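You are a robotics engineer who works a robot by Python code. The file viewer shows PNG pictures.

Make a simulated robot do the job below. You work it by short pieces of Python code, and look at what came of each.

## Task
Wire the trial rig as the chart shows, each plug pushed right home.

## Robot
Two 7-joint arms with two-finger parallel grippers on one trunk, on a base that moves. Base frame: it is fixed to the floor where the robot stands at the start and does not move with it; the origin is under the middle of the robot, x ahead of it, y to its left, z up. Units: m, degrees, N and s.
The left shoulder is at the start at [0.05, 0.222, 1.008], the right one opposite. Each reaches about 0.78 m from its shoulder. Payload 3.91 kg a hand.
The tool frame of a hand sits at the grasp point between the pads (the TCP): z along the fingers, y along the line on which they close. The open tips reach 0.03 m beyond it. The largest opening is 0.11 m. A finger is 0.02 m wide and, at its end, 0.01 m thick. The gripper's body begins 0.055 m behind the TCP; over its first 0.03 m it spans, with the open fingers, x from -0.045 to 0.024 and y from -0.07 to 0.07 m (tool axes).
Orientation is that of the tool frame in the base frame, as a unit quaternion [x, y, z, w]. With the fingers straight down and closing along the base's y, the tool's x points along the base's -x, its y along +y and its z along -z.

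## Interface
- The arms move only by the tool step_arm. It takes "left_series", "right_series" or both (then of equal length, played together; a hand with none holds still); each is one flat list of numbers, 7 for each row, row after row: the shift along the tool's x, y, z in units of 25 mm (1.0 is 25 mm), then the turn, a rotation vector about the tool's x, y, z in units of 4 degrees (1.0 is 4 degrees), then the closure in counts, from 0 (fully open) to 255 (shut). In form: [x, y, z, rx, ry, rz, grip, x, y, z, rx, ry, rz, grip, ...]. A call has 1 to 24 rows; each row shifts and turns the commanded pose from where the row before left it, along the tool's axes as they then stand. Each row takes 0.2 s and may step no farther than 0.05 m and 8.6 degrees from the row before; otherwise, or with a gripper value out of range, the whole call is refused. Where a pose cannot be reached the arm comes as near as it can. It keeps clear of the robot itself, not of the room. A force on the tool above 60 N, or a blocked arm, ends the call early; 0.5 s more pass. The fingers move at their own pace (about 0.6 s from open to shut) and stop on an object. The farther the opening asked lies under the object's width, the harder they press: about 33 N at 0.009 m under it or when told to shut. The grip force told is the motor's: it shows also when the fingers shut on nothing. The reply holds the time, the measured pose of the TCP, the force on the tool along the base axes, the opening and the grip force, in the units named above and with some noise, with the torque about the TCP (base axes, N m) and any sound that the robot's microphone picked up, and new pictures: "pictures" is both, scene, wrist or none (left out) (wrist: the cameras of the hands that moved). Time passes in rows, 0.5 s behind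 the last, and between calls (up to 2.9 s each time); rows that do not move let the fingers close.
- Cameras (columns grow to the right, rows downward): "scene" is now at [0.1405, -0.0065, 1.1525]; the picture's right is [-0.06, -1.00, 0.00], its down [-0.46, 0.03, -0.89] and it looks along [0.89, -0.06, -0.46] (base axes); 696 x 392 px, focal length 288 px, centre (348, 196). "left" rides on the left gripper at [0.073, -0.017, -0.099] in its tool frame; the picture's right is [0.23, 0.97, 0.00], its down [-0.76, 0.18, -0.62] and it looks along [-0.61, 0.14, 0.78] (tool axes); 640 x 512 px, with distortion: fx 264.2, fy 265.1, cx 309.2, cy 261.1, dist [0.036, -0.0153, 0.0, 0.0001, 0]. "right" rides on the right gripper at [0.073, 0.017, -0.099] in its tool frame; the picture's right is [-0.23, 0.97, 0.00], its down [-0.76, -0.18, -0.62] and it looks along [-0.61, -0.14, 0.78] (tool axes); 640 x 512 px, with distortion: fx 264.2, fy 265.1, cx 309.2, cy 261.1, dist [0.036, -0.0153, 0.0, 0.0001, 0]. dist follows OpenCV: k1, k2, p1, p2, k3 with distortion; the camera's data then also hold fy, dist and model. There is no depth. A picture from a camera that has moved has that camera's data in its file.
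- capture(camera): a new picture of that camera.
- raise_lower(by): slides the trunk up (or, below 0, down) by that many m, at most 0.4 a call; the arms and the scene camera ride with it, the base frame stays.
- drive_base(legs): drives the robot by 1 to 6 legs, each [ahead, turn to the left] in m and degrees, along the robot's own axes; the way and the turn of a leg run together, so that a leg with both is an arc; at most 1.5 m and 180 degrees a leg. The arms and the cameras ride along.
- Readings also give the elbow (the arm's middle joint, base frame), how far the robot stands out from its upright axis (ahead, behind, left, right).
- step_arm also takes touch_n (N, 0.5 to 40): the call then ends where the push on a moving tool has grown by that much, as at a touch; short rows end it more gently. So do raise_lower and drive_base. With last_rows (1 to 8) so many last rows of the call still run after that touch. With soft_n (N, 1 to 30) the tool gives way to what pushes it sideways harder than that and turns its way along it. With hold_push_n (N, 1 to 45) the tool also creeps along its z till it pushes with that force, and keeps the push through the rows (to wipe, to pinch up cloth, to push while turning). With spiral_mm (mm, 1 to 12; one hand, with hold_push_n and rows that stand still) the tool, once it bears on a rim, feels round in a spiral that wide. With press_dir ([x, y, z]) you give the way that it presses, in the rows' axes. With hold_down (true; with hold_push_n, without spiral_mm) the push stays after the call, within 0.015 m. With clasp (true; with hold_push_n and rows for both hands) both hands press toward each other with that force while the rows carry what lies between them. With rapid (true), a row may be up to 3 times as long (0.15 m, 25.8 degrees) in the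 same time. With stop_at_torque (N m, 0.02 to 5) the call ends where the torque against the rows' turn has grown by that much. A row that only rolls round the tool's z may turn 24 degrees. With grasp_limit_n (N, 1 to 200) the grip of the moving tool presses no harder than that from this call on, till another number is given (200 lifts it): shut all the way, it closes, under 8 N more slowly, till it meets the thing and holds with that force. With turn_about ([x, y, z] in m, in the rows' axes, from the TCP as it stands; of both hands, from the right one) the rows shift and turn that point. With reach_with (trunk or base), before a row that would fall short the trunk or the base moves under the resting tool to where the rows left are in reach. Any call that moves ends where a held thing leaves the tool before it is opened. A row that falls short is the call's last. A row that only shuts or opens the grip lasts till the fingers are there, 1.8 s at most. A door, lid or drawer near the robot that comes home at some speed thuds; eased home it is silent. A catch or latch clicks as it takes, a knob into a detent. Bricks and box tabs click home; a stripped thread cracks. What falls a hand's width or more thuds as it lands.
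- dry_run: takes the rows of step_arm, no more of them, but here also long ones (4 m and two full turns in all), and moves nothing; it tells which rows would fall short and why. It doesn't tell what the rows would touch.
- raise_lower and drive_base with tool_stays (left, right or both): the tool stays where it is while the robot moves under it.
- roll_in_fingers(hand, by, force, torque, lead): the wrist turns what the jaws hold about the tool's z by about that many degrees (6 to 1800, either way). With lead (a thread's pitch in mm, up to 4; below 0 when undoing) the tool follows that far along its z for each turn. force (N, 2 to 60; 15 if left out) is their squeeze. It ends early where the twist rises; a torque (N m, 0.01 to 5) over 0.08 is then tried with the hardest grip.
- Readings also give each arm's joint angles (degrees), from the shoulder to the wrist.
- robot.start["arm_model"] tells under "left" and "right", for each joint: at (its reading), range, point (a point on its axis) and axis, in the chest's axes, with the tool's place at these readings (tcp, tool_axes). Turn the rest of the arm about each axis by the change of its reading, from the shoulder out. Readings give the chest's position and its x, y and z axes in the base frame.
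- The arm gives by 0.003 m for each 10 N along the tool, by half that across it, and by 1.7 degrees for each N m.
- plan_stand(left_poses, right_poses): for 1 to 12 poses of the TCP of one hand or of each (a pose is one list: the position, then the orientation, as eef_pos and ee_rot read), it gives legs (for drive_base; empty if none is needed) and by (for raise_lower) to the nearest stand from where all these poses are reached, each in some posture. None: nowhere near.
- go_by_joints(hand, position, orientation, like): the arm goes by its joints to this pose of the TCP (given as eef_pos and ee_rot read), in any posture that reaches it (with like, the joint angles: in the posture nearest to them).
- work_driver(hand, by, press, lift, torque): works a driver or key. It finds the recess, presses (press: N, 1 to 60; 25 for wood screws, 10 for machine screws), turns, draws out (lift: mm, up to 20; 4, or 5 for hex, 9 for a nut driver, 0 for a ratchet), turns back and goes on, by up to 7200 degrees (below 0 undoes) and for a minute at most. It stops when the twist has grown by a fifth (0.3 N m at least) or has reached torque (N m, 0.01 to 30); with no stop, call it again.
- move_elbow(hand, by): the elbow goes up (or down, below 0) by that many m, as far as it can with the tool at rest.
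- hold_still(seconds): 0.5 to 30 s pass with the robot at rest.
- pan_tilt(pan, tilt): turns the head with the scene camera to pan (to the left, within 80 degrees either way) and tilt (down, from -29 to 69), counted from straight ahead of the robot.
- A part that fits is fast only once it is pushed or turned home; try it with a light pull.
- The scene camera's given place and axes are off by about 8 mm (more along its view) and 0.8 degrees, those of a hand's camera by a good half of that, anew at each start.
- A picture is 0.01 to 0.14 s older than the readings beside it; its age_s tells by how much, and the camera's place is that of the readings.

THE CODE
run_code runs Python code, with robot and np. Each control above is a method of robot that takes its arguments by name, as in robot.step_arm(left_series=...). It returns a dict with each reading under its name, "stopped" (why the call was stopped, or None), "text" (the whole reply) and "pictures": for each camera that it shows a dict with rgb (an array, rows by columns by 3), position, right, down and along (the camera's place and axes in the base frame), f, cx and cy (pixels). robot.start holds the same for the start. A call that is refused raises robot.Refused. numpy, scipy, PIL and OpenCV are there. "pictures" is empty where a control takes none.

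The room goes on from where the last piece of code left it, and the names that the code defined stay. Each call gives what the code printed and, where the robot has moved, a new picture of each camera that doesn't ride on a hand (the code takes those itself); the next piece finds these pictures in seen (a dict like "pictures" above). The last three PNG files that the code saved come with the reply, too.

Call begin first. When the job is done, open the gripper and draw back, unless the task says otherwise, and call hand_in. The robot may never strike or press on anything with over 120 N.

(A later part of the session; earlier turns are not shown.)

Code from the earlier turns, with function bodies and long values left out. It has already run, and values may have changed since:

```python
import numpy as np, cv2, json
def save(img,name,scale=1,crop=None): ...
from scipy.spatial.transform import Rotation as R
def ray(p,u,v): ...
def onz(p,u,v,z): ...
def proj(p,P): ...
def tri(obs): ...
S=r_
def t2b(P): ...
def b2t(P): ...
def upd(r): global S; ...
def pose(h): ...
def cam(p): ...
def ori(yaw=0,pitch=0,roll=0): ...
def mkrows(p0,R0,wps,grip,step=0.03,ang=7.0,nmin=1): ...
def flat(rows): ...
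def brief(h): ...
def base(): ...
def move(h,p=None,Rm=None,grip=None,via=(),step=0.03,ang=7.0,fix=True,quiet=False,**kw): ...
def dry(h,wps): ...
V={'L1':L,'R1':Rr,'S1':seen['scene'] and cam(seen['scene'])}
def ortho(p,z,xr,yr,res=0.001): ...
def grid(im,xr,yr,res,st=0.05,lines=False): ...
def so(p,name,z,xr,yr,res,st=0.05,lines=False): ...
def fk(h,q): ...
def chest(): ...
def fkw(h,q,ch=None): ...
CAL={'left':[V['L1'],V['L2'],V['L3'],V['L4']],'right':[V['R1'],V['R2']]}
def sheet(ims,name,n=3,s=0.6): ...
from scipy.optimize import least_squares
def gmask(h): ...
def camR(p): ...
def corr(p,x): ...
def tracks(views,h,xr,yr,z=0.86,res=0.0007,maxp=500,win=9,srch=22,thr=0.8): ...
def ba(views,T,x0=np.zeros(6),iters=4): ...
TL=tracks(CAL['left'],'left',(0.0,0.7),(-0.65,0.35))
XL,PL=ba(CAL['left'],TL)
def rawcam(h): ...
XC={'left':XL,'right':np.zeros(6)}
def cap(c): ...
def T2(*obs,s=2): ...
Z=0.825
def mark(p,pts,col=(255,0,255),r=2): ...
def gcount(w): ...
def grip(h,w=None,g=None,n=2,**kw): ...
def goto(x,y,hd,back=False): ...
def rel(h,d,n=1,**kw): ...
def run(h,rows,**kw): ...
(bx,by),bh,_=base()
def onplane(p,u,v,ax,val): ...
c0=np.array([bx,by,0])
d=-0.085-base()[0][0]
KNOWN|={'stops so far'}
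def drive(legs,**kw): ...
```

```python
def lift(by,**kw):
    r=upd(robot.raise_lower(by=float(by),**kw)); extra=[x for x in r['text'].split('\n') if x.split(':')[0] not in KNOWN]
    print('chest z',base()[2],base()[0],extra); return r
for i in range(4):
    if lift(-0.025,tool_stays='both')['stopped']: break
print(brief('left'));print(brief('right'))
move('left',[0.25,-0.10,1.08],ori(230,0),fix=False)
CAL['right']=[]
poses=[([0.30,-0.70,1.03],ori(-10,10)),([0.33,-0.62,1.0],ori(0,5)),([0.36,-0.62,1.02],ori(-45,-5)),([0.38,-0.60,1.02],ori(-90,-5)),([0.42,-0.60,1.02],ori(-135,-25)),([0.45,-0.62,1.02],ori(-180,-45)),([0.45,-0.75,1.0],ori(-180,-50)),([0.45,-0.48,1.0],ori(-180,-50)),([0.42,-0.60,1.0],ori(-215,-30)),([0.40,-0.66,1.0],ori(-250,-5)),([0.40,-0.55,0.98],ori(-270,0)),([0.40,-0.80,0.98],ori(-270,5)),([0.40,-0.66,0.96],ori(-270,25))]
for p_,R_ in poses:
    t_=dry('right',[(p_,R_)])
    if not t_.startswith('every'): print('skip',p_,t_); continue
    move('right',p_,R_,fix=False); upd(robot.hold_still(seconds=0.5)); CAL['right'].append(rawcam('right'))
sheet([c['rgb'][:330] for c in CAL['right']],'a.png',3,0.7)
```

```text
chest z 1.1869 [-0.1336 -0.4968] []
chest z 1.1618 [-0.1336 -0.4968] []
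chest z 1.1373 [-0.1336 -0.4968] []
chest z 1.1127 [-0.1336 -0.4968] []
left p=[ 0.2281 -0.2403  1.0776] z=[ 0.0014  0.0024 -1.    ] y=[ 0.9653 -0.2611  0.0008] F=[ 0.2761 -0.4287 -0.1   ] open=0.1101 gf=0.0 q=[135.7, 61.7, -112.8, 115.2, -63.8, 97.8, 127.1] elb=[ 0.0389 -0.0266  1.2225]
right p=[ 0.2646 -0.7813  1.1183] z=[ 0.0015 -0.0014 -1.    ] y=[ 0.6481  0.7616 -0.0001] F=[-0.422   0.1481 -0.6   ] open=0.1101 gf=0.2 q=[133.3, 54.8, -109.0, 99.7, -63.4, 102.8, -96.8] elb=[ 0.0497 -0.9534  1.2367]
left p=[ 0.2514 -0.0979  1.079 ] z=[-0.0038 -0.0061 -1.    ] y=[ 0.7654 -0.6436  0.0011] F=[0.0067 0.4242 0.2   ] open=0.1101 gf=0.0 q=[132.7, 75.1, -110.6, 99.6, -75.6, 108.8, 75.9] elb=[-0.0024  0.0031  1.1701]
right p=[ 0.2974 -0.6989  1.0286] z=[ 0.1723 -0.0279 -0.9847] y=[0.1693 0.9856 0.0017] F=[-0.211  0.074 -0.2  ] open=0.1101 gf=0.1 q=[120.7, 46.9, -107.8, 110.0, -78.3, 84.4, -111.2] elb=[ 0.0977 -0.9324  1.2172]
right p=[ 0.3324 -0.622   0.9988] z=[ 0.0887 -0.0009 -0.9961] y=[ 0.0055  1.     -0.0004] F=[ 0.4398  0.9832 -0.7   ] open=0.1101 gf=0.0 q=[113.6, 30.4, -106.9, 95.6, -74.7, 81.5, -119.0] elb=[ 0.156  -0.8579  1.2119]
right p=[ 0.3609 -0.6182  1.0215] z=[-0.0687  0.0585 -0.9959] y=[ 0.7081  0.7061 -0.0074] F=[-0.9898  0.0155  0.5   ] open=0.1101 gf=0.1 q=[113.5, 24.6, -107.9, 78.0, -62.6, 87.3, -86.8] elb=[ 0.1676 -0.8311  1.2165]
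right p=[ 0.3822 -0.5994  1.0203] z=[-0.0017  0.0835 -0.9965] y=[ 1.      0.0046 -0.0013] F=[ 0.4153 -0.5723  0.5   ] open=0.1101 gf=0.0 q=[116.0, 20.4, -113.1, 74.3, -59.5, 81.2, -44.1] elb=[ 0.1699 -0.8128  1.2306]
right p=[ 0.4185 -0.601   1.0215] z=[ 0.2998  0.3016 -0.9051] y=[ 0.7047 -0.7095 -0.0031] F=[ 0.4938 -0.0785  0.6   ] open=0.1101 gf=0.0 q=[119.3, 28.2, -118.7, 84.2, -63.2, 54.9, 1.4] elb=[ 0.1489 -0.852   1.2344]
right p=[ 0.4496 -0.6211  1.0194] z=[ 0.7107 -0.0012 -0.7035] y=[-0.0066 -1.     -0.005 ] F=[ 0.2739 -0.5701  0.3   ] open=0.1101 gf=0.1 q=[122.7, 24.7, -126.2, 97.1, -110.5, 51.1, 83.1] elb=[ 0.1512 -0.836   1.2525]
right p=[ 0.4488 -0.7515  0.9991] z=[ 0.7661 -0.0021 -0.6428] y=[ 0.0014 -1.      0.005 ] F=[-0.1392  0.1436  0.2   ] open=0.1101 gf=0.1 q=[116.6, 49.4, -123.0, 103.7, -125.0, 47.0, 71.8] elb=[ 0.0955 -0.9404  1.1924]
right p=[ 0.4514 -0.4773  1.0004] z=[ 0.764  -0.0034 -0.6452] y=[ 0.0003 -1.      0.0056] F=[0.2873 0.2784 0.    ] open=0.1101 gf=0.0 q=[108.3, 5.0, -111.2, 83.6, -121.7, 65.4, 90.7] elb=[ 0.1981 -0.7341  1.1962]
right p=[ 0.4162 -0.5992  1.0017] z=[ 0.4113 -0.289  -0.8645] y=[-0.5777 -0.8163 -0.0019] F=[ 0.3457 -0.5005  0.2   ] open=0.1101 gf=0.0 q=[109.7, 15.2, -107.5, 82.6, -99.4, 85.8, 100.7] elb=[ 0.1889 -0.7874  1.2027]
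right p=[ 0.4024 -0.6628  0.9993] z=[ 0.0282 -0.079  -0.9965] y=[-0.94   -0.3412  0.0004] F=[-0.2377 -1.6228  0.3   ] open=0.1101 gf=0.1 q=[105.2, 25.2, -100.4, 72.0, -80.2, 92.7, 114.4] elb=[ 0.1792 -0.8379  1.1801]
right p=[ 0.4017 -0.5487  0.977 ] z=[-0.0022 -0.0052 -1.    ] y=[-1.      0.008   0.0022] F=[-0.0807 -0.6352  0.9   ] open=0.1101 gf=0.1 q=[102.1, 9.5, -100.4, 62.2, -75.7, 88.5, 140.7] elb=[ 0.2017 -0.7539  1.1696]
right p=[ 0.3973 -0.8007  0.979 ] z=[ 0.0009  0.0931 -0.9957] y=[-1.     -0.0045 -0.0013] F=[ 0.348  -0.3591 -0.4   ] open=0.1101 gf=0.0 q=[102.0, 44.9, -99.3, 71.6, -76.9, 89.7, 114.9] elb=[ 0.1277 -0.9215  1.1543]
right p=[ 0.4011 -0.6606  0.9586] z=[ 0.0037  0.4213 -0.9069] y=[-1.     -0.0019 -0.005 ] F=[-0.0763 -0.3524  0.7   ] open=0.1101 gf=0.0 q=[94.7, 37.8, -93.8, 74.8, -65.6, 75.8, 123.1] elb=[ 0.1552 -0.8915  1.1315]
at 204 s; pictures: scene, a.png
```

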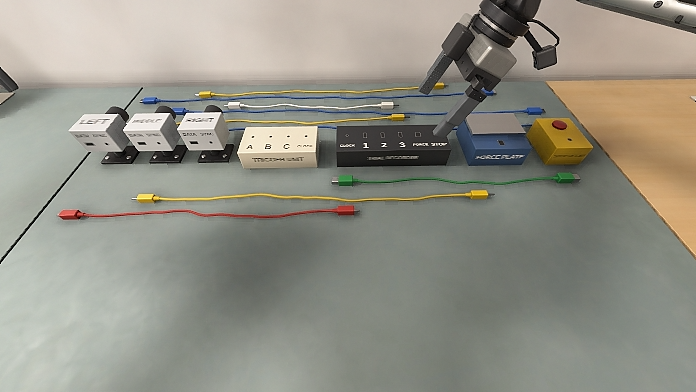

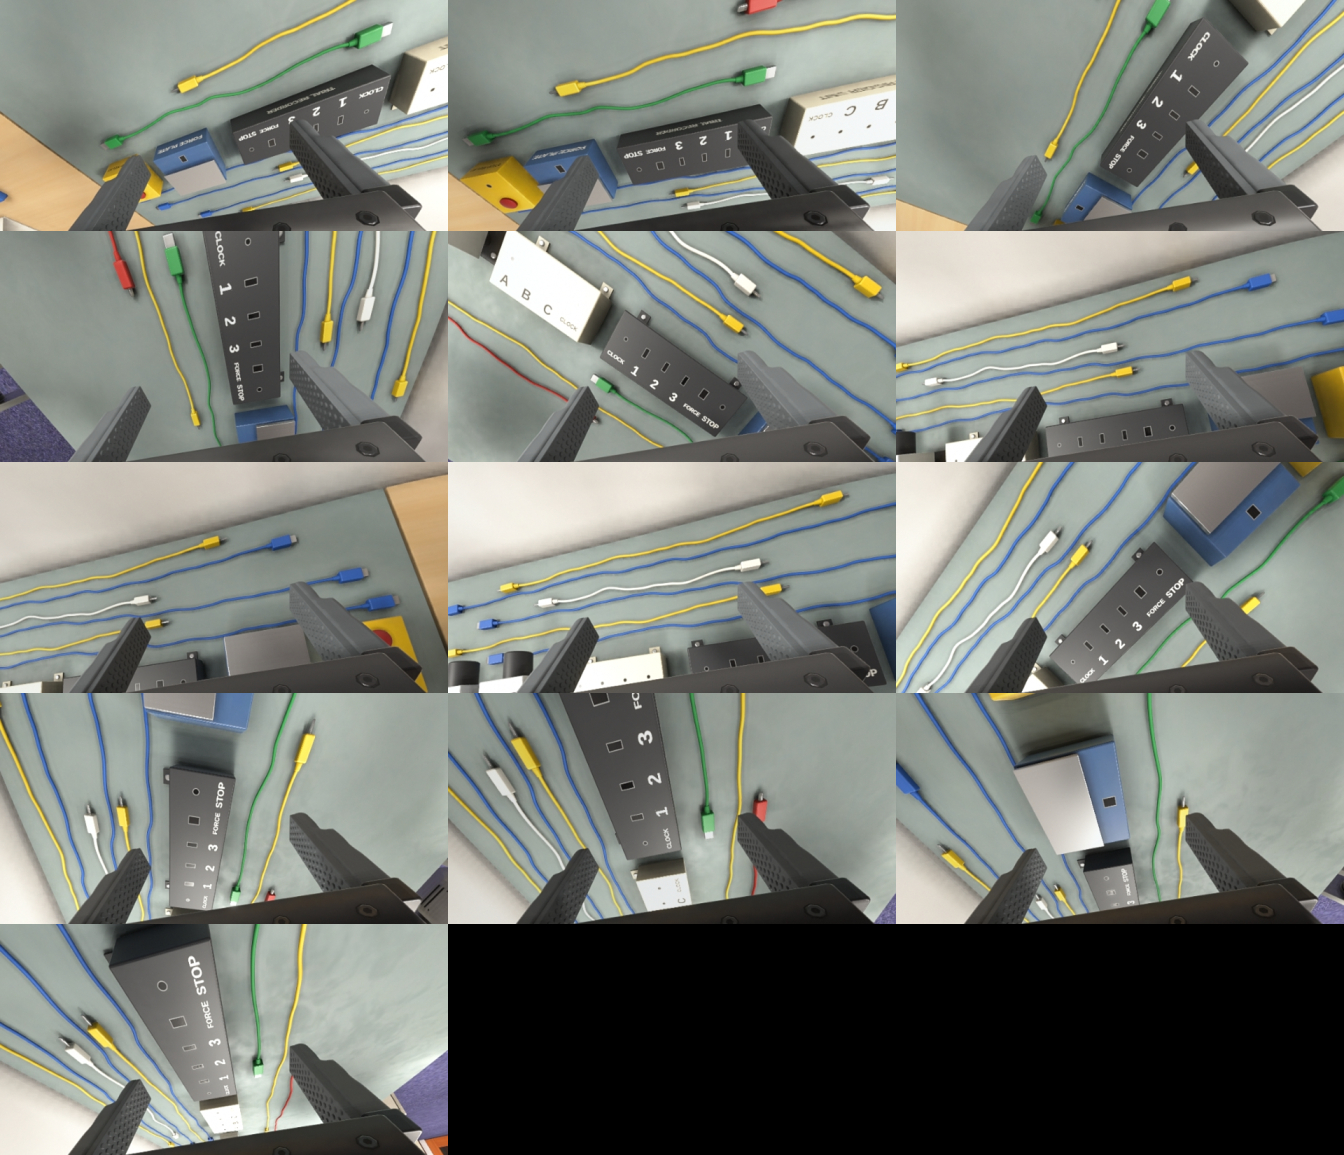

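```python
TR_=tracks(CAL['right'],'right',(0.33,0.53),(-1.0,-0.28),z=0.863,res=0.0005,win=12,srch=26,maxp=400,thr=0.8); print(len(TR_))
XR,PR=ba(CAL['right'],TR_); print(np.percentile(PR[:,2],[5,25,50,75,95]))
XC['right']=XR
CR=[corr(c,XR) for c in CAL['right']]
xr,yr=(0.38,0.49),(-0.86,-0.30)
save(np.vstack([grid(ortho(CR[i],0.863,xr,yr,0.0004),xr,yr,0.0004,0.05) for i in (1,3,4,9,10)]),'a.png')
```

```text
371
x [4.3512 5.6984 3.9323] [ 0.3262 -0.303  -0.1583] n 2389 median px 0.5388347073384814 before 2.5489168938307283
[(0, 242, 0.06), (1, 254, 0.26), (2, 307, 0.19), (3, 254, 1.32), (4, 289, 2.05), (5, 18, 1.04), (6, 6, 1.31), (7, 15, 2.07), (8, 240, 0.19), (9, 255, 0.77), (10, 178, 1.56), (11, 108, 1.3), (12, 223, 0.51)]
[0.8582 0.8619 0.8622 0.8627 0.8642]
at 204 s; pictures: a.png
```

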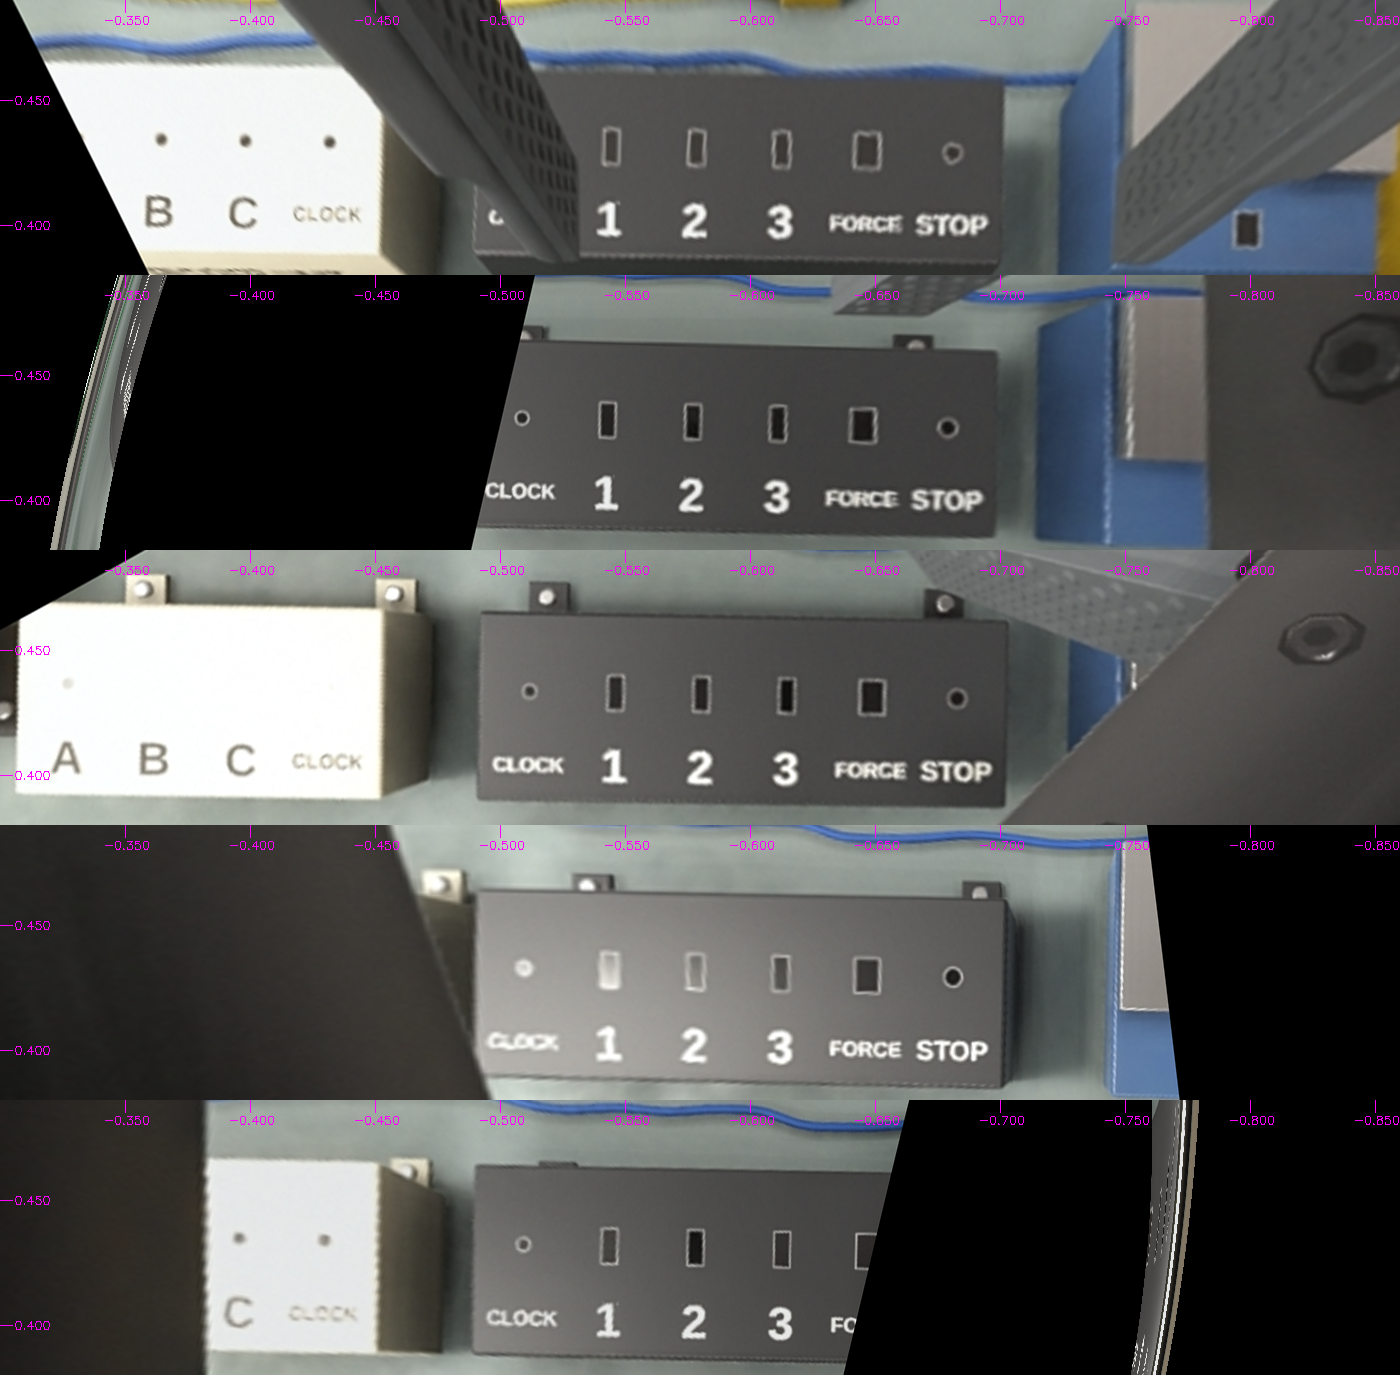

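```python
def ba2(views,T,x0,sig_t=0.0007,sig_r=0.002):
    "hand-eye plus small per-view pose errors"
    vi=np.array([o[0] for t in T for o in t]); ti=np.array([k for k,t in enumerate(T) for o in t]); uv=np.array([o[1:] for t in T for o in t])
    Ms=np.array([camR(p) for p in views]); Os=np.array([p['position'] for p in views]); n=len(views)
    loc=np.array([Ms[v].T@ray(views[v],*u)[1] for v,u in zip(vi,uv)])
    w=np.ones(len(vi))
    def res(x,full=False):
        e_=x[6:].reshape(n,6)
        Rv=R.from_rotvec(e_[:,3:]).as_matrix()@Ms@R.from_rotvec(x[3:6]).as_matrix()
        o=(Os+Ms@x[:3]+e_[:,:3])[vi]; d=np.einsum('nij,nj->ni',Rv[vi],loc)
        M=(np.eye(3)-d[:,:,None]*d[:,None,:]); A=np.zeros((len(T),3,3))+1e-9*np.eye(3); b=np.zeros((len(T),3))
        np.add.at(A,ti,M*w[:,None,None]); np.add.at(b,ti,np.einsum('nij,nj->ni',M,o)*w[:,None])
        P=np.linalg.solve(A,b[...,None])[...,0]; D=P[ti]-o; e=np.einsum('nij,nj->ni',M,D)/np.linalg.norm(D,axis=1)[:,None]*264
        return (e,P) if full else np.r_[(e*np.sqrt(w)[:,None]).ravel()/0.7,x[:3]/0.005,x[3:6]/0.008,(e_[:,:3]/sig_t).ravel(),(e_[:,3:]/sig_r).ravel()]
    x=np.r_[x0,np.zeros(6*n)]
    for s in (2,1,0.7,0.7):
        x=least_squares(res,x,x_scale=.001,max_nfev=6).x
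        e,P=res(x,True); en=np.linalg.norm(e,axis=1); w=1/(1+(en/s)**2)**2+1e-6
    print('x',x[:3]*1000,np.degrees(x[3:6]),'median px',np.median(en))
    e_=x[6:].reshape(n,6); print(np.c_[np.arange(n),e_[:,:3]*1000,np.degrees(e_[:,3:])].round(2))
    return x,P
xr_,PR=ba2(CAL['right'],TR_,XR); print(np.percentile(PR[:,2],[5,25,50,75,95]))
xl_,PL=ba2(CAL['left'],TL,XL); print(np.percentile(PL[:,2],[5,25,50,75,95]))
```

```text
x [1.557  2.7271 6.0676] [-0.0993  0.2712  0.0044] median px 0.0620203417965116
[[ 0.    0.16  0.26 -0.47 -0.02  0.02  0.03]
 [ 1.    0.16 -0.    0.31  0.04 -0.03 -0.02]
 [ 2.   -0.2   0.06  0.33 -0.02 -0.    0.04]
 [ 3.    0.42 -0.61  0.87 -0.08 -0.05  0.  ]
 [ 4.   -0.6   1.09  0.38  0.14  0.07 -0.06]
 [ 5.    0.02 -0.28 -0.34 -0.06  0.01  0.01]
 [ 6.    0.21 -0.1  -0.1  -0.03 -0.02 -0.02]
 [ 7.    0.19 -0.24  0.06 -0.04 -0.03  0.03]
 [ 8.   -0.78 -0.07  0.39  0.05  0.08 -0.02]
 [ 9.    0.4   0.38 -0.39 -0.02 -0.03  0.  ]
 [10.    0.51 -0.09 -0.6  -0.06 -0.05 -0.02]
 [11.    0.18 -0.36 -0.42 -0.08 -0.01  0.01]
 [12.   -0.67 -0.03 -0.05  0.05  0.06  0.02]]
[0.8596 0.8618 0.8619 0.862  0.8638]
x [ 3.8105 -0.0269 -5.4681] [-0.0036  0.8652  0.0699] median px 0.11303432084659365
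[[ 0.   -0.    0.   -0.   -0.    0.    0.  ]
 [ 1.    0.    0.   -0.   -0.   -0.   -0.  ]
 [ 2.   -0.15 -0.06 -0.17  0.04  0.03 -0.07]
 [ 3.    0.22 -0.86  0.03 -0.07 -0.02 -0.06]
 [ 4.    0.21  0.14  0.11 -0.01 -0.05 -0.03]
 [ 5.   -0.11  0.44  0.44  0.03 -0.    0.11]
 [ 6.   -0.44 -0.2   0.29  0.02  0.07  0.01]
 [ 7.    0.19 -0.07  0.12  0.03 -0.04  0.02]
 [ 8.   -0.34  0.    0.1  -0.    0.05  0.01]
 [ 9.   -0.38  0.07 -0.45  0.04  0.05 -0.01]
 [10.    0.87 -0.12  0.2  -0.09 -0.15 -0.03]
 [11.    0.06 -0.03 -0.18  0.02 -0.    0.  ]
 [12.    0.03  0.31 -0.34  0.08  0.06  0.08]
 [13.   -0.07  0.05 -0.43  0.01 -0.01  0.04]
 [14.    0.15  0.12 -0.27  0.03  0.09  0.17]
 [15.    0.24  0.28  0.62  0.03 -0.1   0.03]
 [16.   -0.49 -0.07 -0.06 -0.03 -0.01 -0.26]]
[0.8199 0.8253 0.8307 0.8549 0.9049]
at 204 s; pictures: none, as the robot has not moved
```

```python
XC={'left':xl_[:6],'right':xr_[:6]}
def refined(views,x):
    out=[]
    for p,e in zip(views,x[6:].reshape(-1,6)):
        q=corr(p,x[:6]); q['position']=q['position']+e[:3]; M=R.from_rotvec(e[3:]).as_matrix()@camR(q); q['right'],q['down'],q['along']=M.T; out.append(q)
    return out
CR=refined(CAL['right'],xr_); CL=refined(CAL['left'],xl_)
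# nominal camera in tool frame
NOM={}
samples={'left':[],'right':[]}
for k in ('C1','C2','C3','B1','B2','B3','L5','C4','C5','C6','C7','R5'):
    q=V[k]; p_,R_=q['tcp']; samples[q['hand']].append(np.r_[R_.T@(q['raw']['position']-p_),R.from_matrix(R_.T@camR(q['raw'])).as_rotvec()])
for h in samples:
    a=np.array(samples[h]); print(h,a.mean(0),a.std(0)); NOM[h]=(a.mean(0)[:3],R.from_rotvec(a.mean(0)[3:]).as_matrix())
def cap(c):
    q=rawcam(c)
    if c in XC:
        raw=dict(q); q=corr(q,XC[c]); q['raw']=raw; q['hand']=c
        Rt=camR(raw)@NOM[c][1].T; q['tcp']=(raw['position']-Rt@NOM[c][0],Rt); q['open']=S[c+'_opening']
    return q
def tool2w(q,P): return np.asarray(P,float)@q['tcp'][1].T+q['tcp'][0]
def w2tool(q,P): return (np.asarray(P,float)-q['tcp'][0])@q['tcp'][1]
def zoom(q,c,half,s,pts=None,lines=None,rot=False):
    "crop about pixel c, scale s, draw world pts/lines"
    hw,hh=(half,half) if np.isscalar(half) else half
    M=np.array([[s,0,hw*s-c[0]*s],[0,s,hh*s-c[1]*s]],float)
    im=cv2.warpAffine(np.ascontiguousarray(q['rgb']),M,(int(2*hw*s),int(2*hh*s)),flags=cv2.INTER_CUBIC)
    f=lambda P:(np.atleast_2d(proj(q,P))*s+M[:,2])
    if pts is not None:
        for u,v in f(pts): cv2.drawMarker(im,(int(round(u)),int(round(v))),(255,0,255),cv2.MARKER_CROSS,9,1)
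    for L in (lines or []):
        cv2.polylines(im,[np.round(f(L)*16).astype(np.int32)],False,(255,0,255),1,cv2.LINE_AA,4)
    return im[::-1,::-1].copy() if rot else im
ims=[]
for h in ('left','right'):
    q=cap(h); o=q['open']/2; row=[]
    for sg in (-1,1):
        L=tool2w(q,[[0.01,sg*o,-0.02],[0.01,sg*o,0.03],[-0.01,sg*o,0.03],[-0.01,sg*o,-0.02]]); L2=tool2w(q,[[0.01,sg*o,0.03],[0.01,sg*(o+0.01),0.03],[0.01,sg*(o+0.01),0.0]])
        row.append(zoom(q,proj(q,tool2w(q,[0,sg*o,0.015])),(55,45),6,lines=[L,L2]))
    ims.append(np.hstack(row))
save(np.vstack(ims),'a.png')
```

```text
left [ 0.0733 -0.0173 -0.0993 -0.5684 -0.4501  1.2874] [0.0013 0.0005 0.0006 0.0014 0.0016 0.0007]
right [ 0.0729  0.0166 -0.0985 -0.4788 -0.6026  1.7239] [0.0005 0.0008 0.0012 0.0009 0.0012 0.0008]
at 204 s; pictures: a.png
```

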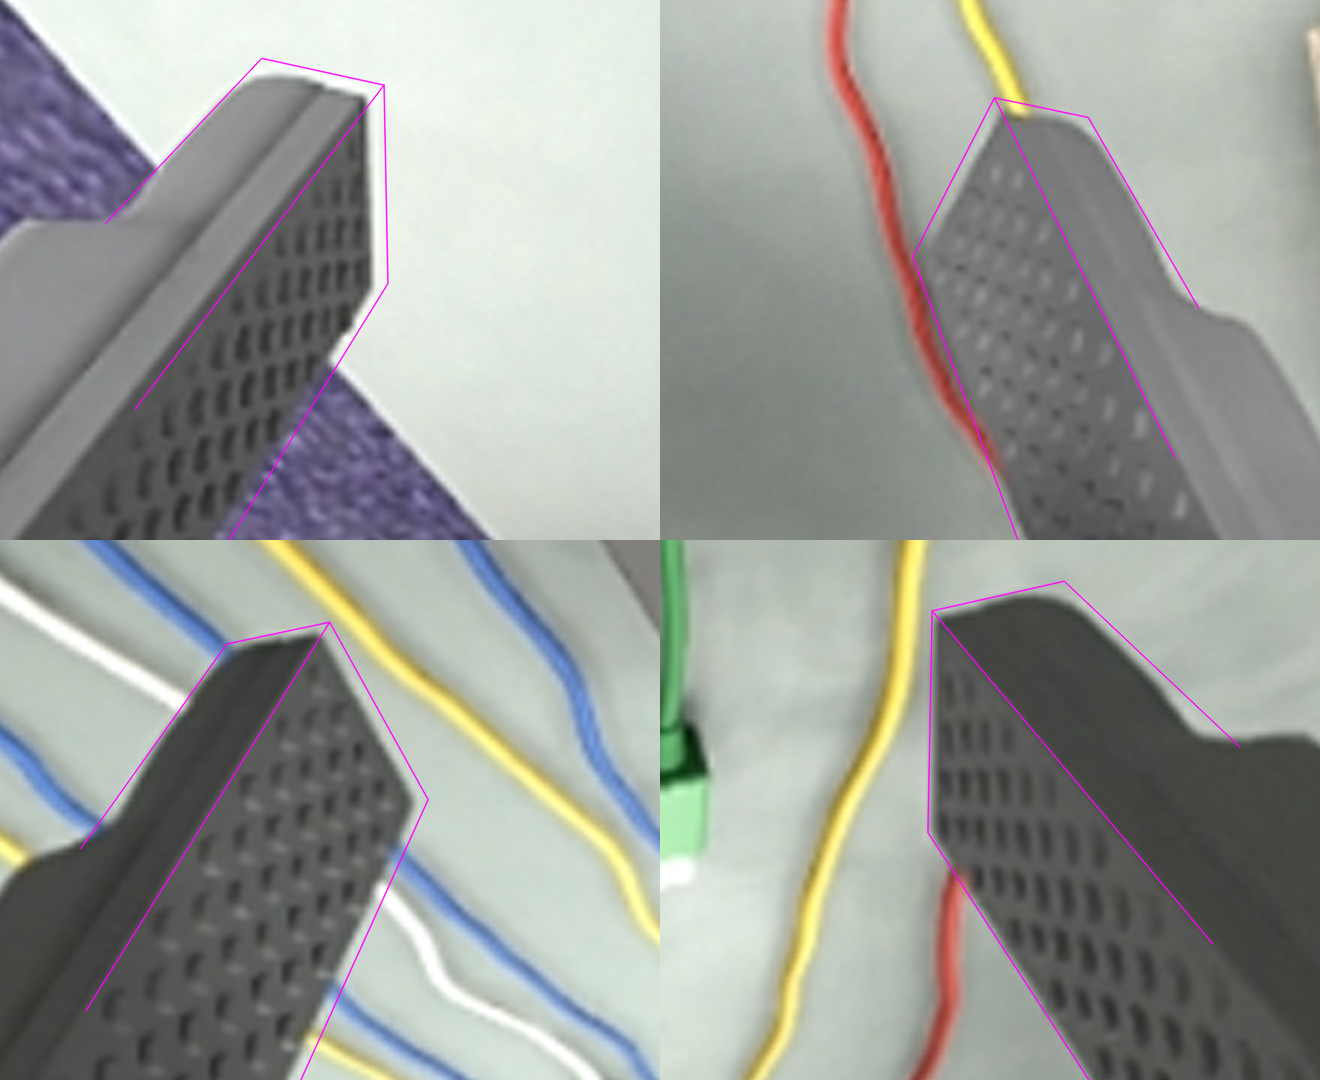

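```python
def look(h,p,Rm,key=None,**kw):
    t_=dry(h,[(p,Rm)])
    if not t_.startswith('every'): print('skip',p,t_); return None
    move(h,p,Rm,fix=False,quiet=True,**kw); upd(robot.hold_still(seconds=0.5)); q=cap(h)
    if key: V[key]=q
    return q
look('right',[0.40,-0.80,0.96],ori(-270,10),'P1'); look('right',[0.38,-0.86,0.97],ori(-250,-10),'P2'); look('right',[0.38,-0.85,0.98],ori(-180,-35),'P3');  look('right',[0.36,-0.85,0.97],ori(-100,-5),'P4')
look('left',[0.30,-0.12,1.0],ori(180,-45),'K1'); look('left',[0.28,-0.13,0.97],ori(180,-60),'K2'); look('left',[0.29,-0.24,0.96],ori(180,-60),'K3'); look('left',[0.31,-0.18,0.92],ori(180,-55),'K4')
sheet([V[k]['rgb'][:330] for k in ('P1','P2','P3','P4','K1','K2','K3','K4') if k in V],'a.png',2,1.0)
print(brief('left'));print(brief('right'))
```

```text
skip [0.29, -0.24, 0.96] left hand would fall short: row 1 (row 1: joint 4, 5 at its end (1 is at the shoulder); short by 0.023 m and 0.0 degrees; the last pose is in reach with the trunk moved by 0.05 m; with reach_with the robot looks for a place from which the rows are in reach)
left p=[ 0.3122 -0.179   0.9204] z=[ 0.8209 -0.0005 -0.5711] y=[ 0.0032 -1.      0.0054] F=[ 0.4938 -0.0785 -0.7   ] open=0.1101 gf=0.1 q=[121.1, 86.7, -140.3, 133.8, -158.8, 48.0, 78.8] elb=[-0.0423  0.0188  1.1083]
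right p=[ 0.3599 -0.8482  0.9687] z=[ 0.0114  0.0851 -0.9963] y=[ 0.9853 -0.1709 -0.0033] F=[ 0.6308 -0.3635 -0.4   ] open=0.1101 gf=0.1 q=[106.7, 55.5, -105.2, 80.8, -76.2, 87.7, -57.2] elb=[ 0.0865 -0.9588  1.1548]
at 220 s; pictures: scene, a.png
```

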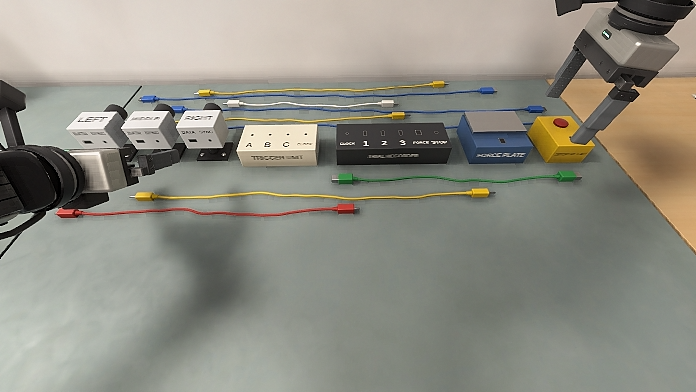

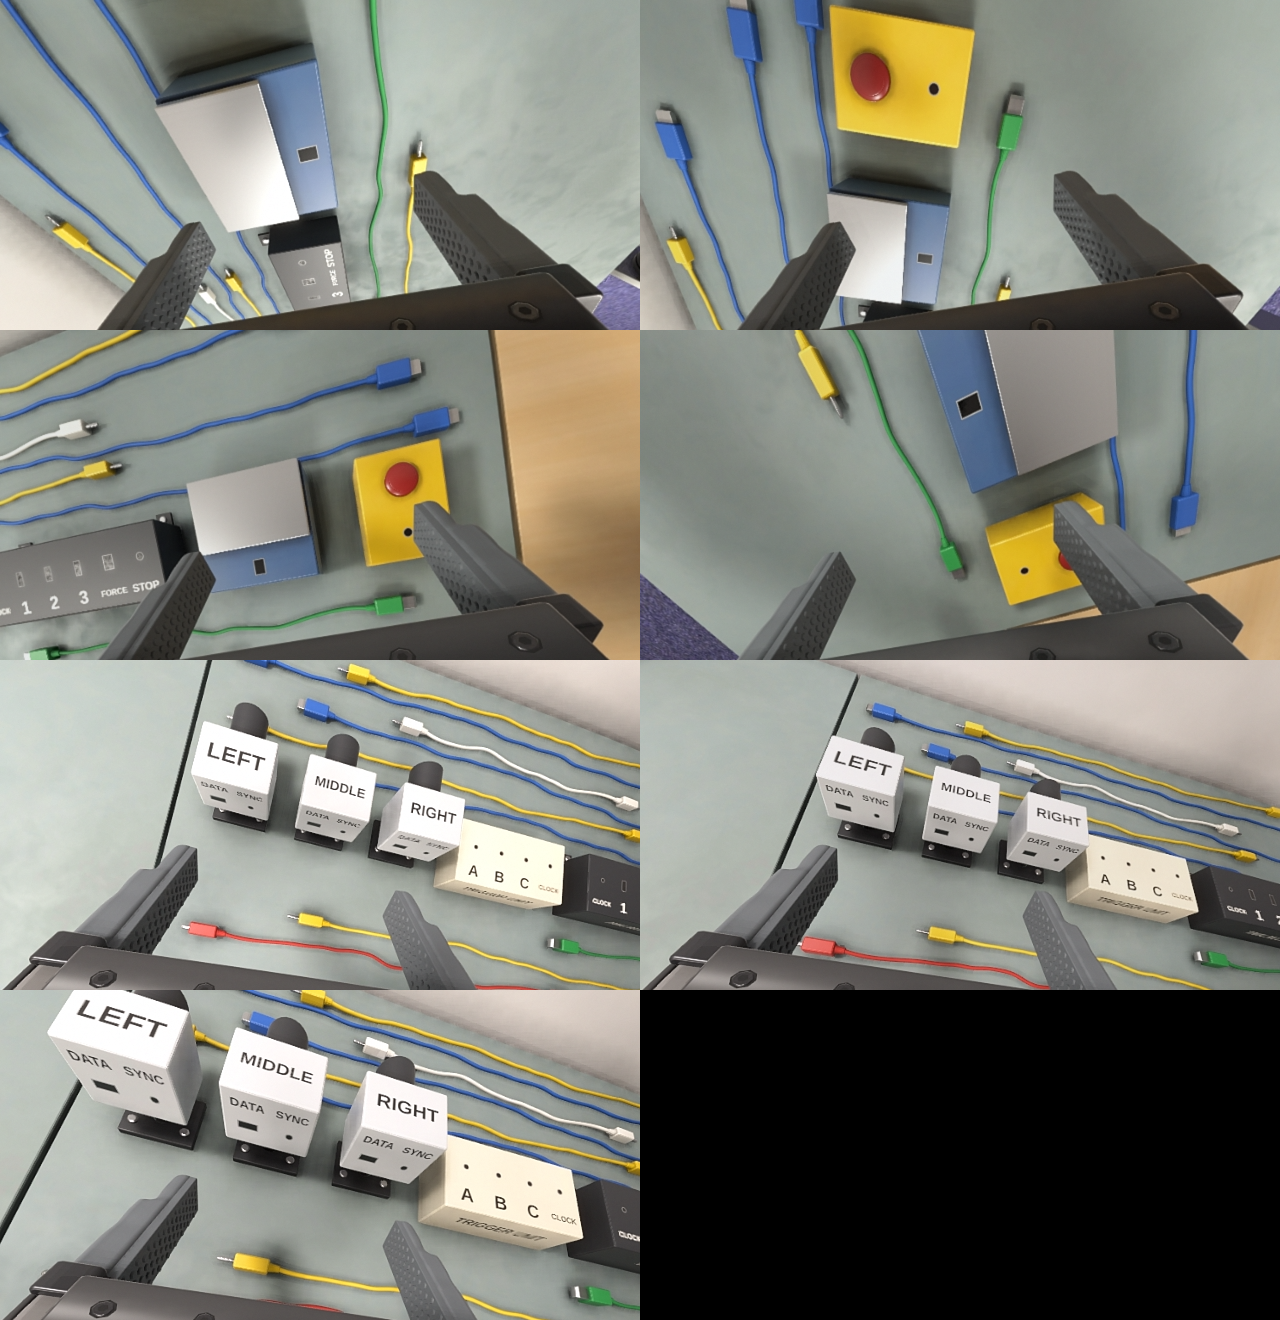

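```python
def dark(q,u,v,r=7):
    g=cv2.cvtColor(q['rgb'],cv2.COLOR_RGB2GRAY).astype(float)
    for _ in range(3):
        u0,v0=int(round(u)),int(round(v)); w=g[v0-r:v0+r+1,u0-r:u0+r+1]
        hi=np.percentile(w,75); lo=w.min(); m=np.clip((hi-w)/(hi-lo+1e-6)-0.35,0,0.35)
        n,lab=cv2.connectedComponents((m>0).astype(np.uint8)); Y,X=np.mgrid[-r:r+1,-r:r+1]
        d=np.where(m>0.2,(X+u0-u)**2+(Y+v0-v)**2,1e9); m=m*(lab==lab.ravel()[d.argmin()])
        u,v=u0+(m*X).sum()/m.sum(),v0+(m*Y).sum()/m.sum()
    return u,v
SOCK={}
obs={'LD':[('K1',218,139),('K2',203,146),('K4',105,96),('L4r',289,104+200)],'LS':[('K1',250,147),('K2',237,155),('K4',154,109)],
'MD':[('K1',314,164),('K2',301,172),('K4',247,136)],'MS':[('K1',343,171),('K2',331,179),('K4',289,147)],
'RD':[('K1',400,187),('K2',389,192),('K4',368,168)],'RS':[('K1',427,193),('K2',416,199),('K4',404,178)],
'A':[('K1',476,187),('K2',463,198),('K4',466,177)],'B':[('K1',501,193),('K2',488,204),('K4',498,185)],'C':[('K1',526,200),('K2',513,210),('K4',530,193)],'TC':[('K1',550,206),('K2',538,216),('K4',560,202)],
'PL':[('P1',307,154),('P2',285,258),('P3',259,236),('P4',329,76)],'RL':[('P2',294,89),('P3',408,202),('P4',384,240)]}
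V['l3']=corr(V['L3'],XC['left']);V['l4']=corr(V['L4'],XC['left'])
for k,o in obs.items():
    r_=14 if k in('LD','MD','RD','PL') else 7
    oo=[(V[a],)+dark(V[a],u,v,r_) for a,u,v in o if a in V]
    P,e=tri(oo)
    if k[1:] in('D','S') :
        for a in ('l3','l4'):
            u,v=proj(V[a],P)
            if gmask('left')[int(v),int(u)]: oo.append((V[a],)+dark(V[a],u,v,9 if k[1]=='D' else 6))
        P,e=tri(oo)
    SOCK[k]=P; print(k,P,e*1000)
```

```text
LD [ 0.4124 -0.0397  0.875 ] [0.2229 1.2531 0.3966 1.0638 0.3478]
LS [ 0.4121 -0.0704  0.8746] [0.1939 1.147  0.4867 0.924  0.3496]
MD [ 0.4111 -0.1345  0.8747] [0.4238 1.1604 0.6805 0.8817 0.6425]
MS [ 0.4106 -0.1655  0.8746] [0.4524 1.1654 0.746  0.8962 0.7207]
RD [ 0.4116 -0.2314  0.8715] [0.5457 0.9883 0.5585]
RS [ 0.4094 -0.261   0.8741] [0.5083 0.9763 1.2155 1.0316]
A [ 0.4385 -0.3325  0.8599] [0.2505 1.1843 0.9511]
B [ 0.4378 -0.3669  0.8601] [0.0637 1.1805 1.1225]
C [ 0.4371 -0.4016  0.8603] [0.1544 1.194  1.1116]
TC [ 0.4359 -0.4352  0.8611] [0.2611 1.2836 1.1892]
PL [ 0.3974 -0.7947  0.865 ] [0.6522 0.4499 0.108  0.3772]
RL [ 0.4007 -0.9246  0.8642] [0.4952 0.611  0.1866]
at 220 s; pictures: none, as the robot has not moved
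```

```python
_cap=cap
def cap(c):
    q=_cap(c)
    if c in XC: q['tcp_read']=pose(c)
    return q
move('left',[0.27,-0.15,1.0],ori(200,-30),fix=False,quiet=True)
move('right',[0.33,-0.75,1.02],ori(-180,-20),fix=False,quiet=True)
look('right',[0.33,-0.55,0.95],ori(-270,-20))
look('right',[0.32,-0.53,0.90],ori(-270,-40),'G1')
look('right',[0.31,-0.75,0.90],ori(-270,-40),'G2')
look('right',[0.40,-0.60,0.95],ori(-270,-10))
look('right',[0.33,-0.60,0.89],ori(-270,30),'G3')
sheet([V[k]['rgb'][:330] for k in ('G1','G2','G3') if k in V],'a.png',2,1.0)
xr,yr=(0.26,0.37),(-0.56,-0.45)
a=grid(ortho(V['G1'],Z+0.011,xr,yr,0.00015),xr,yr,0.00015,0.01)
xr,yr=(0.26,0.37),(-0.79,-0.69)
b=grid(ortho(V['G2'],Z+0.011,xr,yr,0.00015),xr,yr,0.00015,0.01)
save(np.hstack([a,b]),'b.png')
print(brief('right'))
```

```text
right p=[ 0.3289 -0.6009  0.8944] z=[ 0.005   0.4944 -0.8692] y=[-1.      0.0038 -0.0036] F=[0.0022 0.1414 0.1   ] open=0.1101 gf=0.1 q=[89.2, 41.9, -98.6, 96.1, -71.4, 58.1, 136.2] elb=[ 0.1426 -0.9109  1.1036]
at 236 s; pictures: scene, a.png, b.png
```

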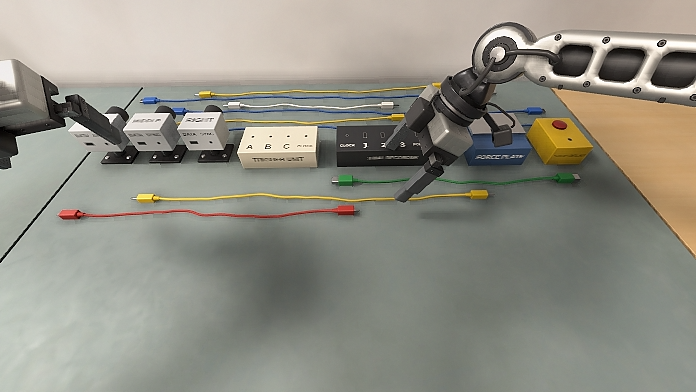

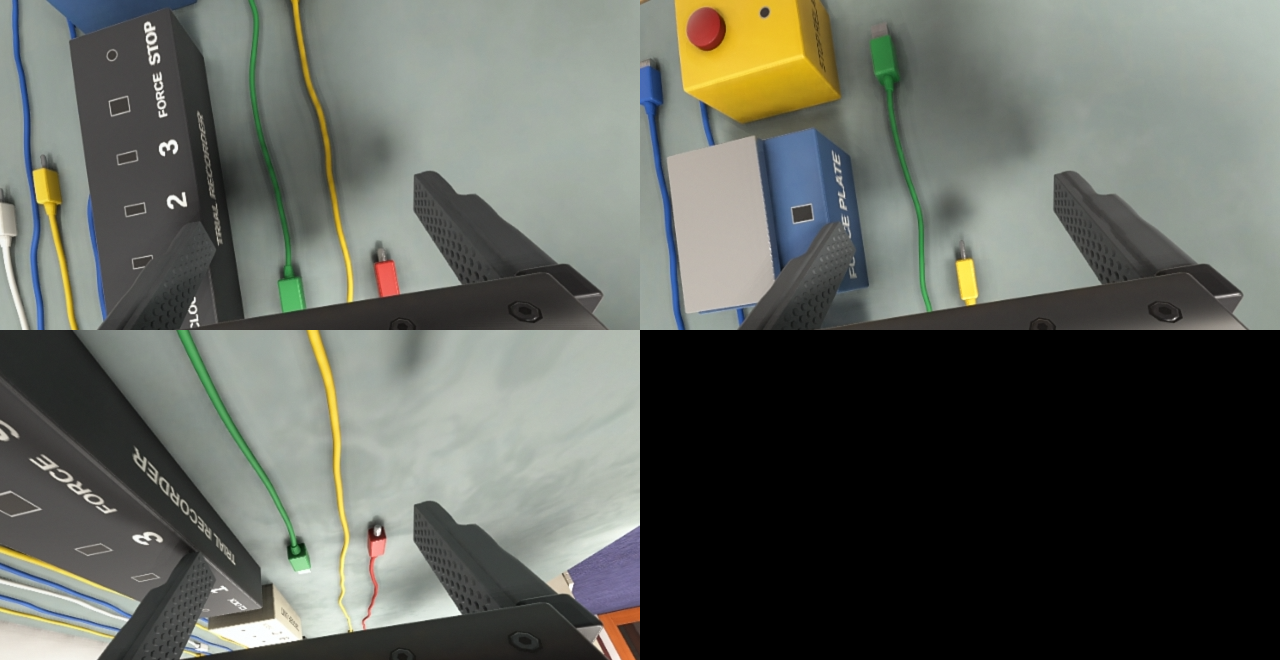

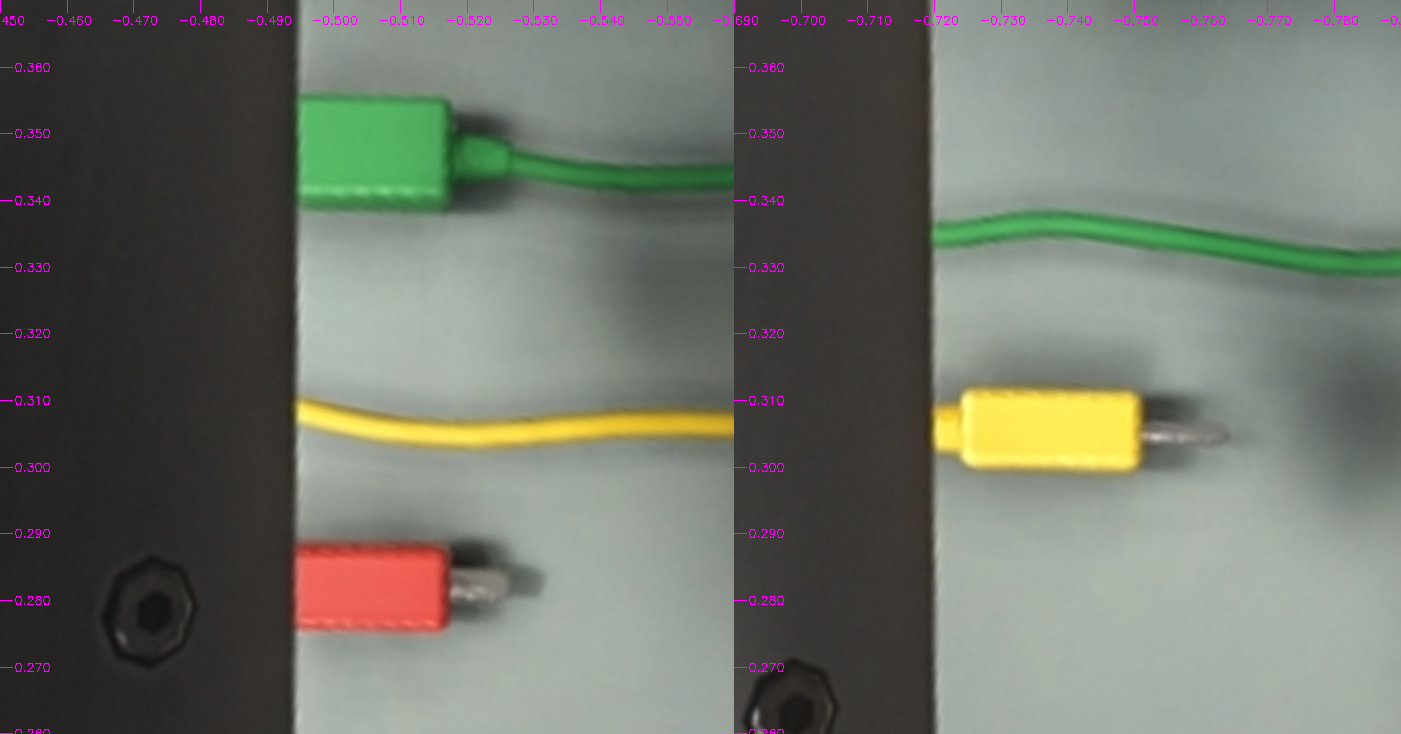

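```python
from scipy.optimize import minimize
DIM={'yellow':dict(L=.026,W=.012,H=.012,N=.014,nw=.0035,nh=.0035),'white':dict(L=.026,W=.012,H=.012,N=.014,nw=.0035,nh=.0035),
     'red':dict(L=.028,W=.013,H=.013,N=.0095,nw=.0055,nh=.0055),'green':dict(L=.026,W=.016,H=.012,N=.013,nw=.0117,nh=.008),'blue':dict(L=.028,W=.017,H=.009,N=.012,nw=.012,nh=.0045)}
def cmask(rgb,col):
    f=rgb.astype(np.float32); r,g,b=f[...,0],f[...,1],f[...,2]; m=f.max(-1)+12
    if col=='yellow': s=((np.minimum(r,g)-b)/m-0.10)/0.3
    elif col=='red': s=((r-np.maximum(g,b))/m-0.08)/0.35
    elif col=='green': s=((g-np.maximum(r,b))/m-0.10)/0.22
    elif col=='blue': s=((b-r)/m-0.15)/0.35
    else:
        bg=np.median(r); s=(r/bg-1.08)/0.25*((f.max(-1)-f.min(-1))/m<0.2)
    return np.clip(s,0,1)
def pframe(yaw):
    c,s=np.cos(np.radians(yaw)),np.sin(np.radians(yaw)); return np.array([[c,-s,0],[s,c,0],[0,0,1.]])
def boxpts(x0,x1,w,h,ch=0.0):
    if ch==0: return np.array([[x,y,z] for x in (x0,x1) for y in (-w/2,w/2) for z in (-h/2,h/2)])
    return np.vstack([boxpts(x0+ch,x1-ch,w-2*ch,h),boxpts(x0+ch,x1-ch,w,h-2*ch),boxpts(x0,x1,w-2*ch,h-2*ch)])
def cyl(x0,x1,r0,r1):
    t=np.linspace(0,2*np.pi,10,endpoint=False); return np.vstack([np.c_[np.full(10,x),r*np.cos(t),r*np.sin(t)] for x,r in((x0,r0),(x1,r1))])
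def wire(F,Rp,d):
    "outline of a plug: F centre of the front face, Rp columns axis, side, up"
    out=[]
    for x0,x1,w,h in((-d['L'],0,d['W'],d['H']),(0,d['N'],d['nw'],d['nh'])):
        P=boxpts(x0,x1,w,h)@Rp.T+F
        out+=[P[[0,1,3,2,0]],P[[4,5,7,6,4]]]+[P[[i,i+4]] for i in range(4)]
    return out
def sil_setup(q,col,C,rad=0.03,up=4,occl=True):
    c=proj(q,C); hp=int(rad*264/np.dot(C-q['position'],q['along']))+2
    M=np.array([[up,0,(hp-c[0])*up],[0,up,(hp-c[1])*up]],float); n=2*hp*up
    im=cv2.warpAffine(np.ascontiguousarray(q['rgb']),M,(n,n),flags=cv2.INTER_CUBIC)
    val=cv2.warpAffine(np.ones(q['rgb'].shape[:2],np.float32),M,(n,n))
    return dict(q=q,M=M,m=cmask(im,col),w=val,n=n)
def sil_cost(ss,F,Rp,d):
    im=np.zeros((ss['n'],ss['n']),np.uint8)
    for P in (boxpts(-d['L'],0,d['W'],d['H'],0.0008),cyl(-d['L']-0.009,-d['L'],0.0024,0.0034),cyl(-d['L']-0.016,-d['L'],0.0018,0.0018)):
        uv=proj(ss['q'],P@Rp.T+F)*ss['M'][0,0]+ss['M'][:,2]
        cv2.fillConvexPoly(im,cv2.convexHull(np.round(uv*16).astype(np.int32)),255,cv2.LINE_AA,4)
    r=cv2.GaussianBlur(im.astype(np.float32)/255,(0,0),2.0)
    return float((ss['w']*(r-ss['m'])**2).sum())/ss['n']**2*100
def fitplug(qs,col,xy,yaw,free=(),z=None,wide=True):
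    "xy: rough centre of the body; returns front-face centre F and yaw"
    d=dict(DIM[col]); z0=Z if z is None else z; qs=qs if isinstance(qs,list) else [qs]
    C=np.array([xy[0],xy[1],z0+d['H']/2]); SS=[sil_setup(q,col,C) for q in qs]
    def unpack(x):
        dd=dict(d); zz=z0
        for k,v in zip(free,x[3:]):
            if k=='z': zz=z0+v/1000
            else: dd[k]=d[k]+v/1000
        Rp=pframe(yaw+x[2]*4); return np.array([xy[0]+x[0]/1000,xy[1]+x[1]/1000,zz+dd['H']/2])+Rp[:,0]*dd['L']/2,Rp,dd,zz
    f=lambda x:sum(sil_cost(s,*unpack(x)[:3]) for s in SS)
    n=3+len(free); x=np.zeros(n)
    if wide:
        x=min([np.r_[a,b,c,np.zeros(n-3)] for a in(-8,-4,0,4,8) for b in (-8,-4,0,4,8) for c in (-5,0,5)],key=f)
    for s in (2.5,0.8):
        r=minimize(f,x,method='Nelder-Mead',options=dict(initial_simplex=np.vstack([x,x+s*np.eye(n)]),xatol=0.03,fatol=1e-4,maxfev=150*n)); x=r.x
    F,Rp,dd,zz=unpack(x)
    if free: print(col,{k:round(dd[k]*1000,1) for k in 'LWH'},'z',round(zz,4),'cost',round(r.fun,2))
    return F,yaw+x[2]*4,dd
def showplug(q,F,Rp,d,half=45,s=6): return zoom(q,proj(q,F-Rp[:,0]*0.008),half,s,lines=wire(F,Rp,d))
ims=[]
for qs,col,xy,yaw in [([V['G2'],V['P4'],V['P1']],'yellow',(0.306,-0.738),-90),([V['P2'],V['G2'],V['P3']],'green',(0.338,-0.915),-90),([V['l4'],V['K1'],V['l3']],'red',(0.298,-0.055),90),([V['P2'],V['P3'],V['P4']],'blue',(0.535,-0.945),-90)]:
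    F,yw,dd=fitplug(qs,col,xy,yaw,free=('L','W','H','z')); print(F,yw)
    ims.append(np.hstack([showplug(q,F,pframe(yw),dd,36,5) for q in qs]))
save(np.vstack(ims),'a.png')
```

```text
yellow {'L': np.float64(28.0), 'W': np.float64(13.4), 'H': np.float64(5.0)} z 0.8232 cost 6.2
[ 0.3059 -0.7509  0.8257] -92.87262112329692
green {'L': np.float64(25.9), 'W': np.float64(15.5), 'H': np.float64(13.1)} z 0.8217 cost 0.52
[ 0.3381 -0.9169  0.8282] -91.26150557769779
red {'L': np.float64(29.1), 'W': np.float64(12.9), 'H': np.float64(11.0)} z 0.8234 cost 9.23
[ 0.2892 -0.0281  0.8289] 87.16180857554068
blue {'L': np.float64(29.5), 'W': np.float64(16.9), 'H': np.float64(8.0)} z 0.8205 cost 7.1
[ 0.5478 -0.9577  0.8245] -92.61051102003216
at 236 s; pictures: a.png
```

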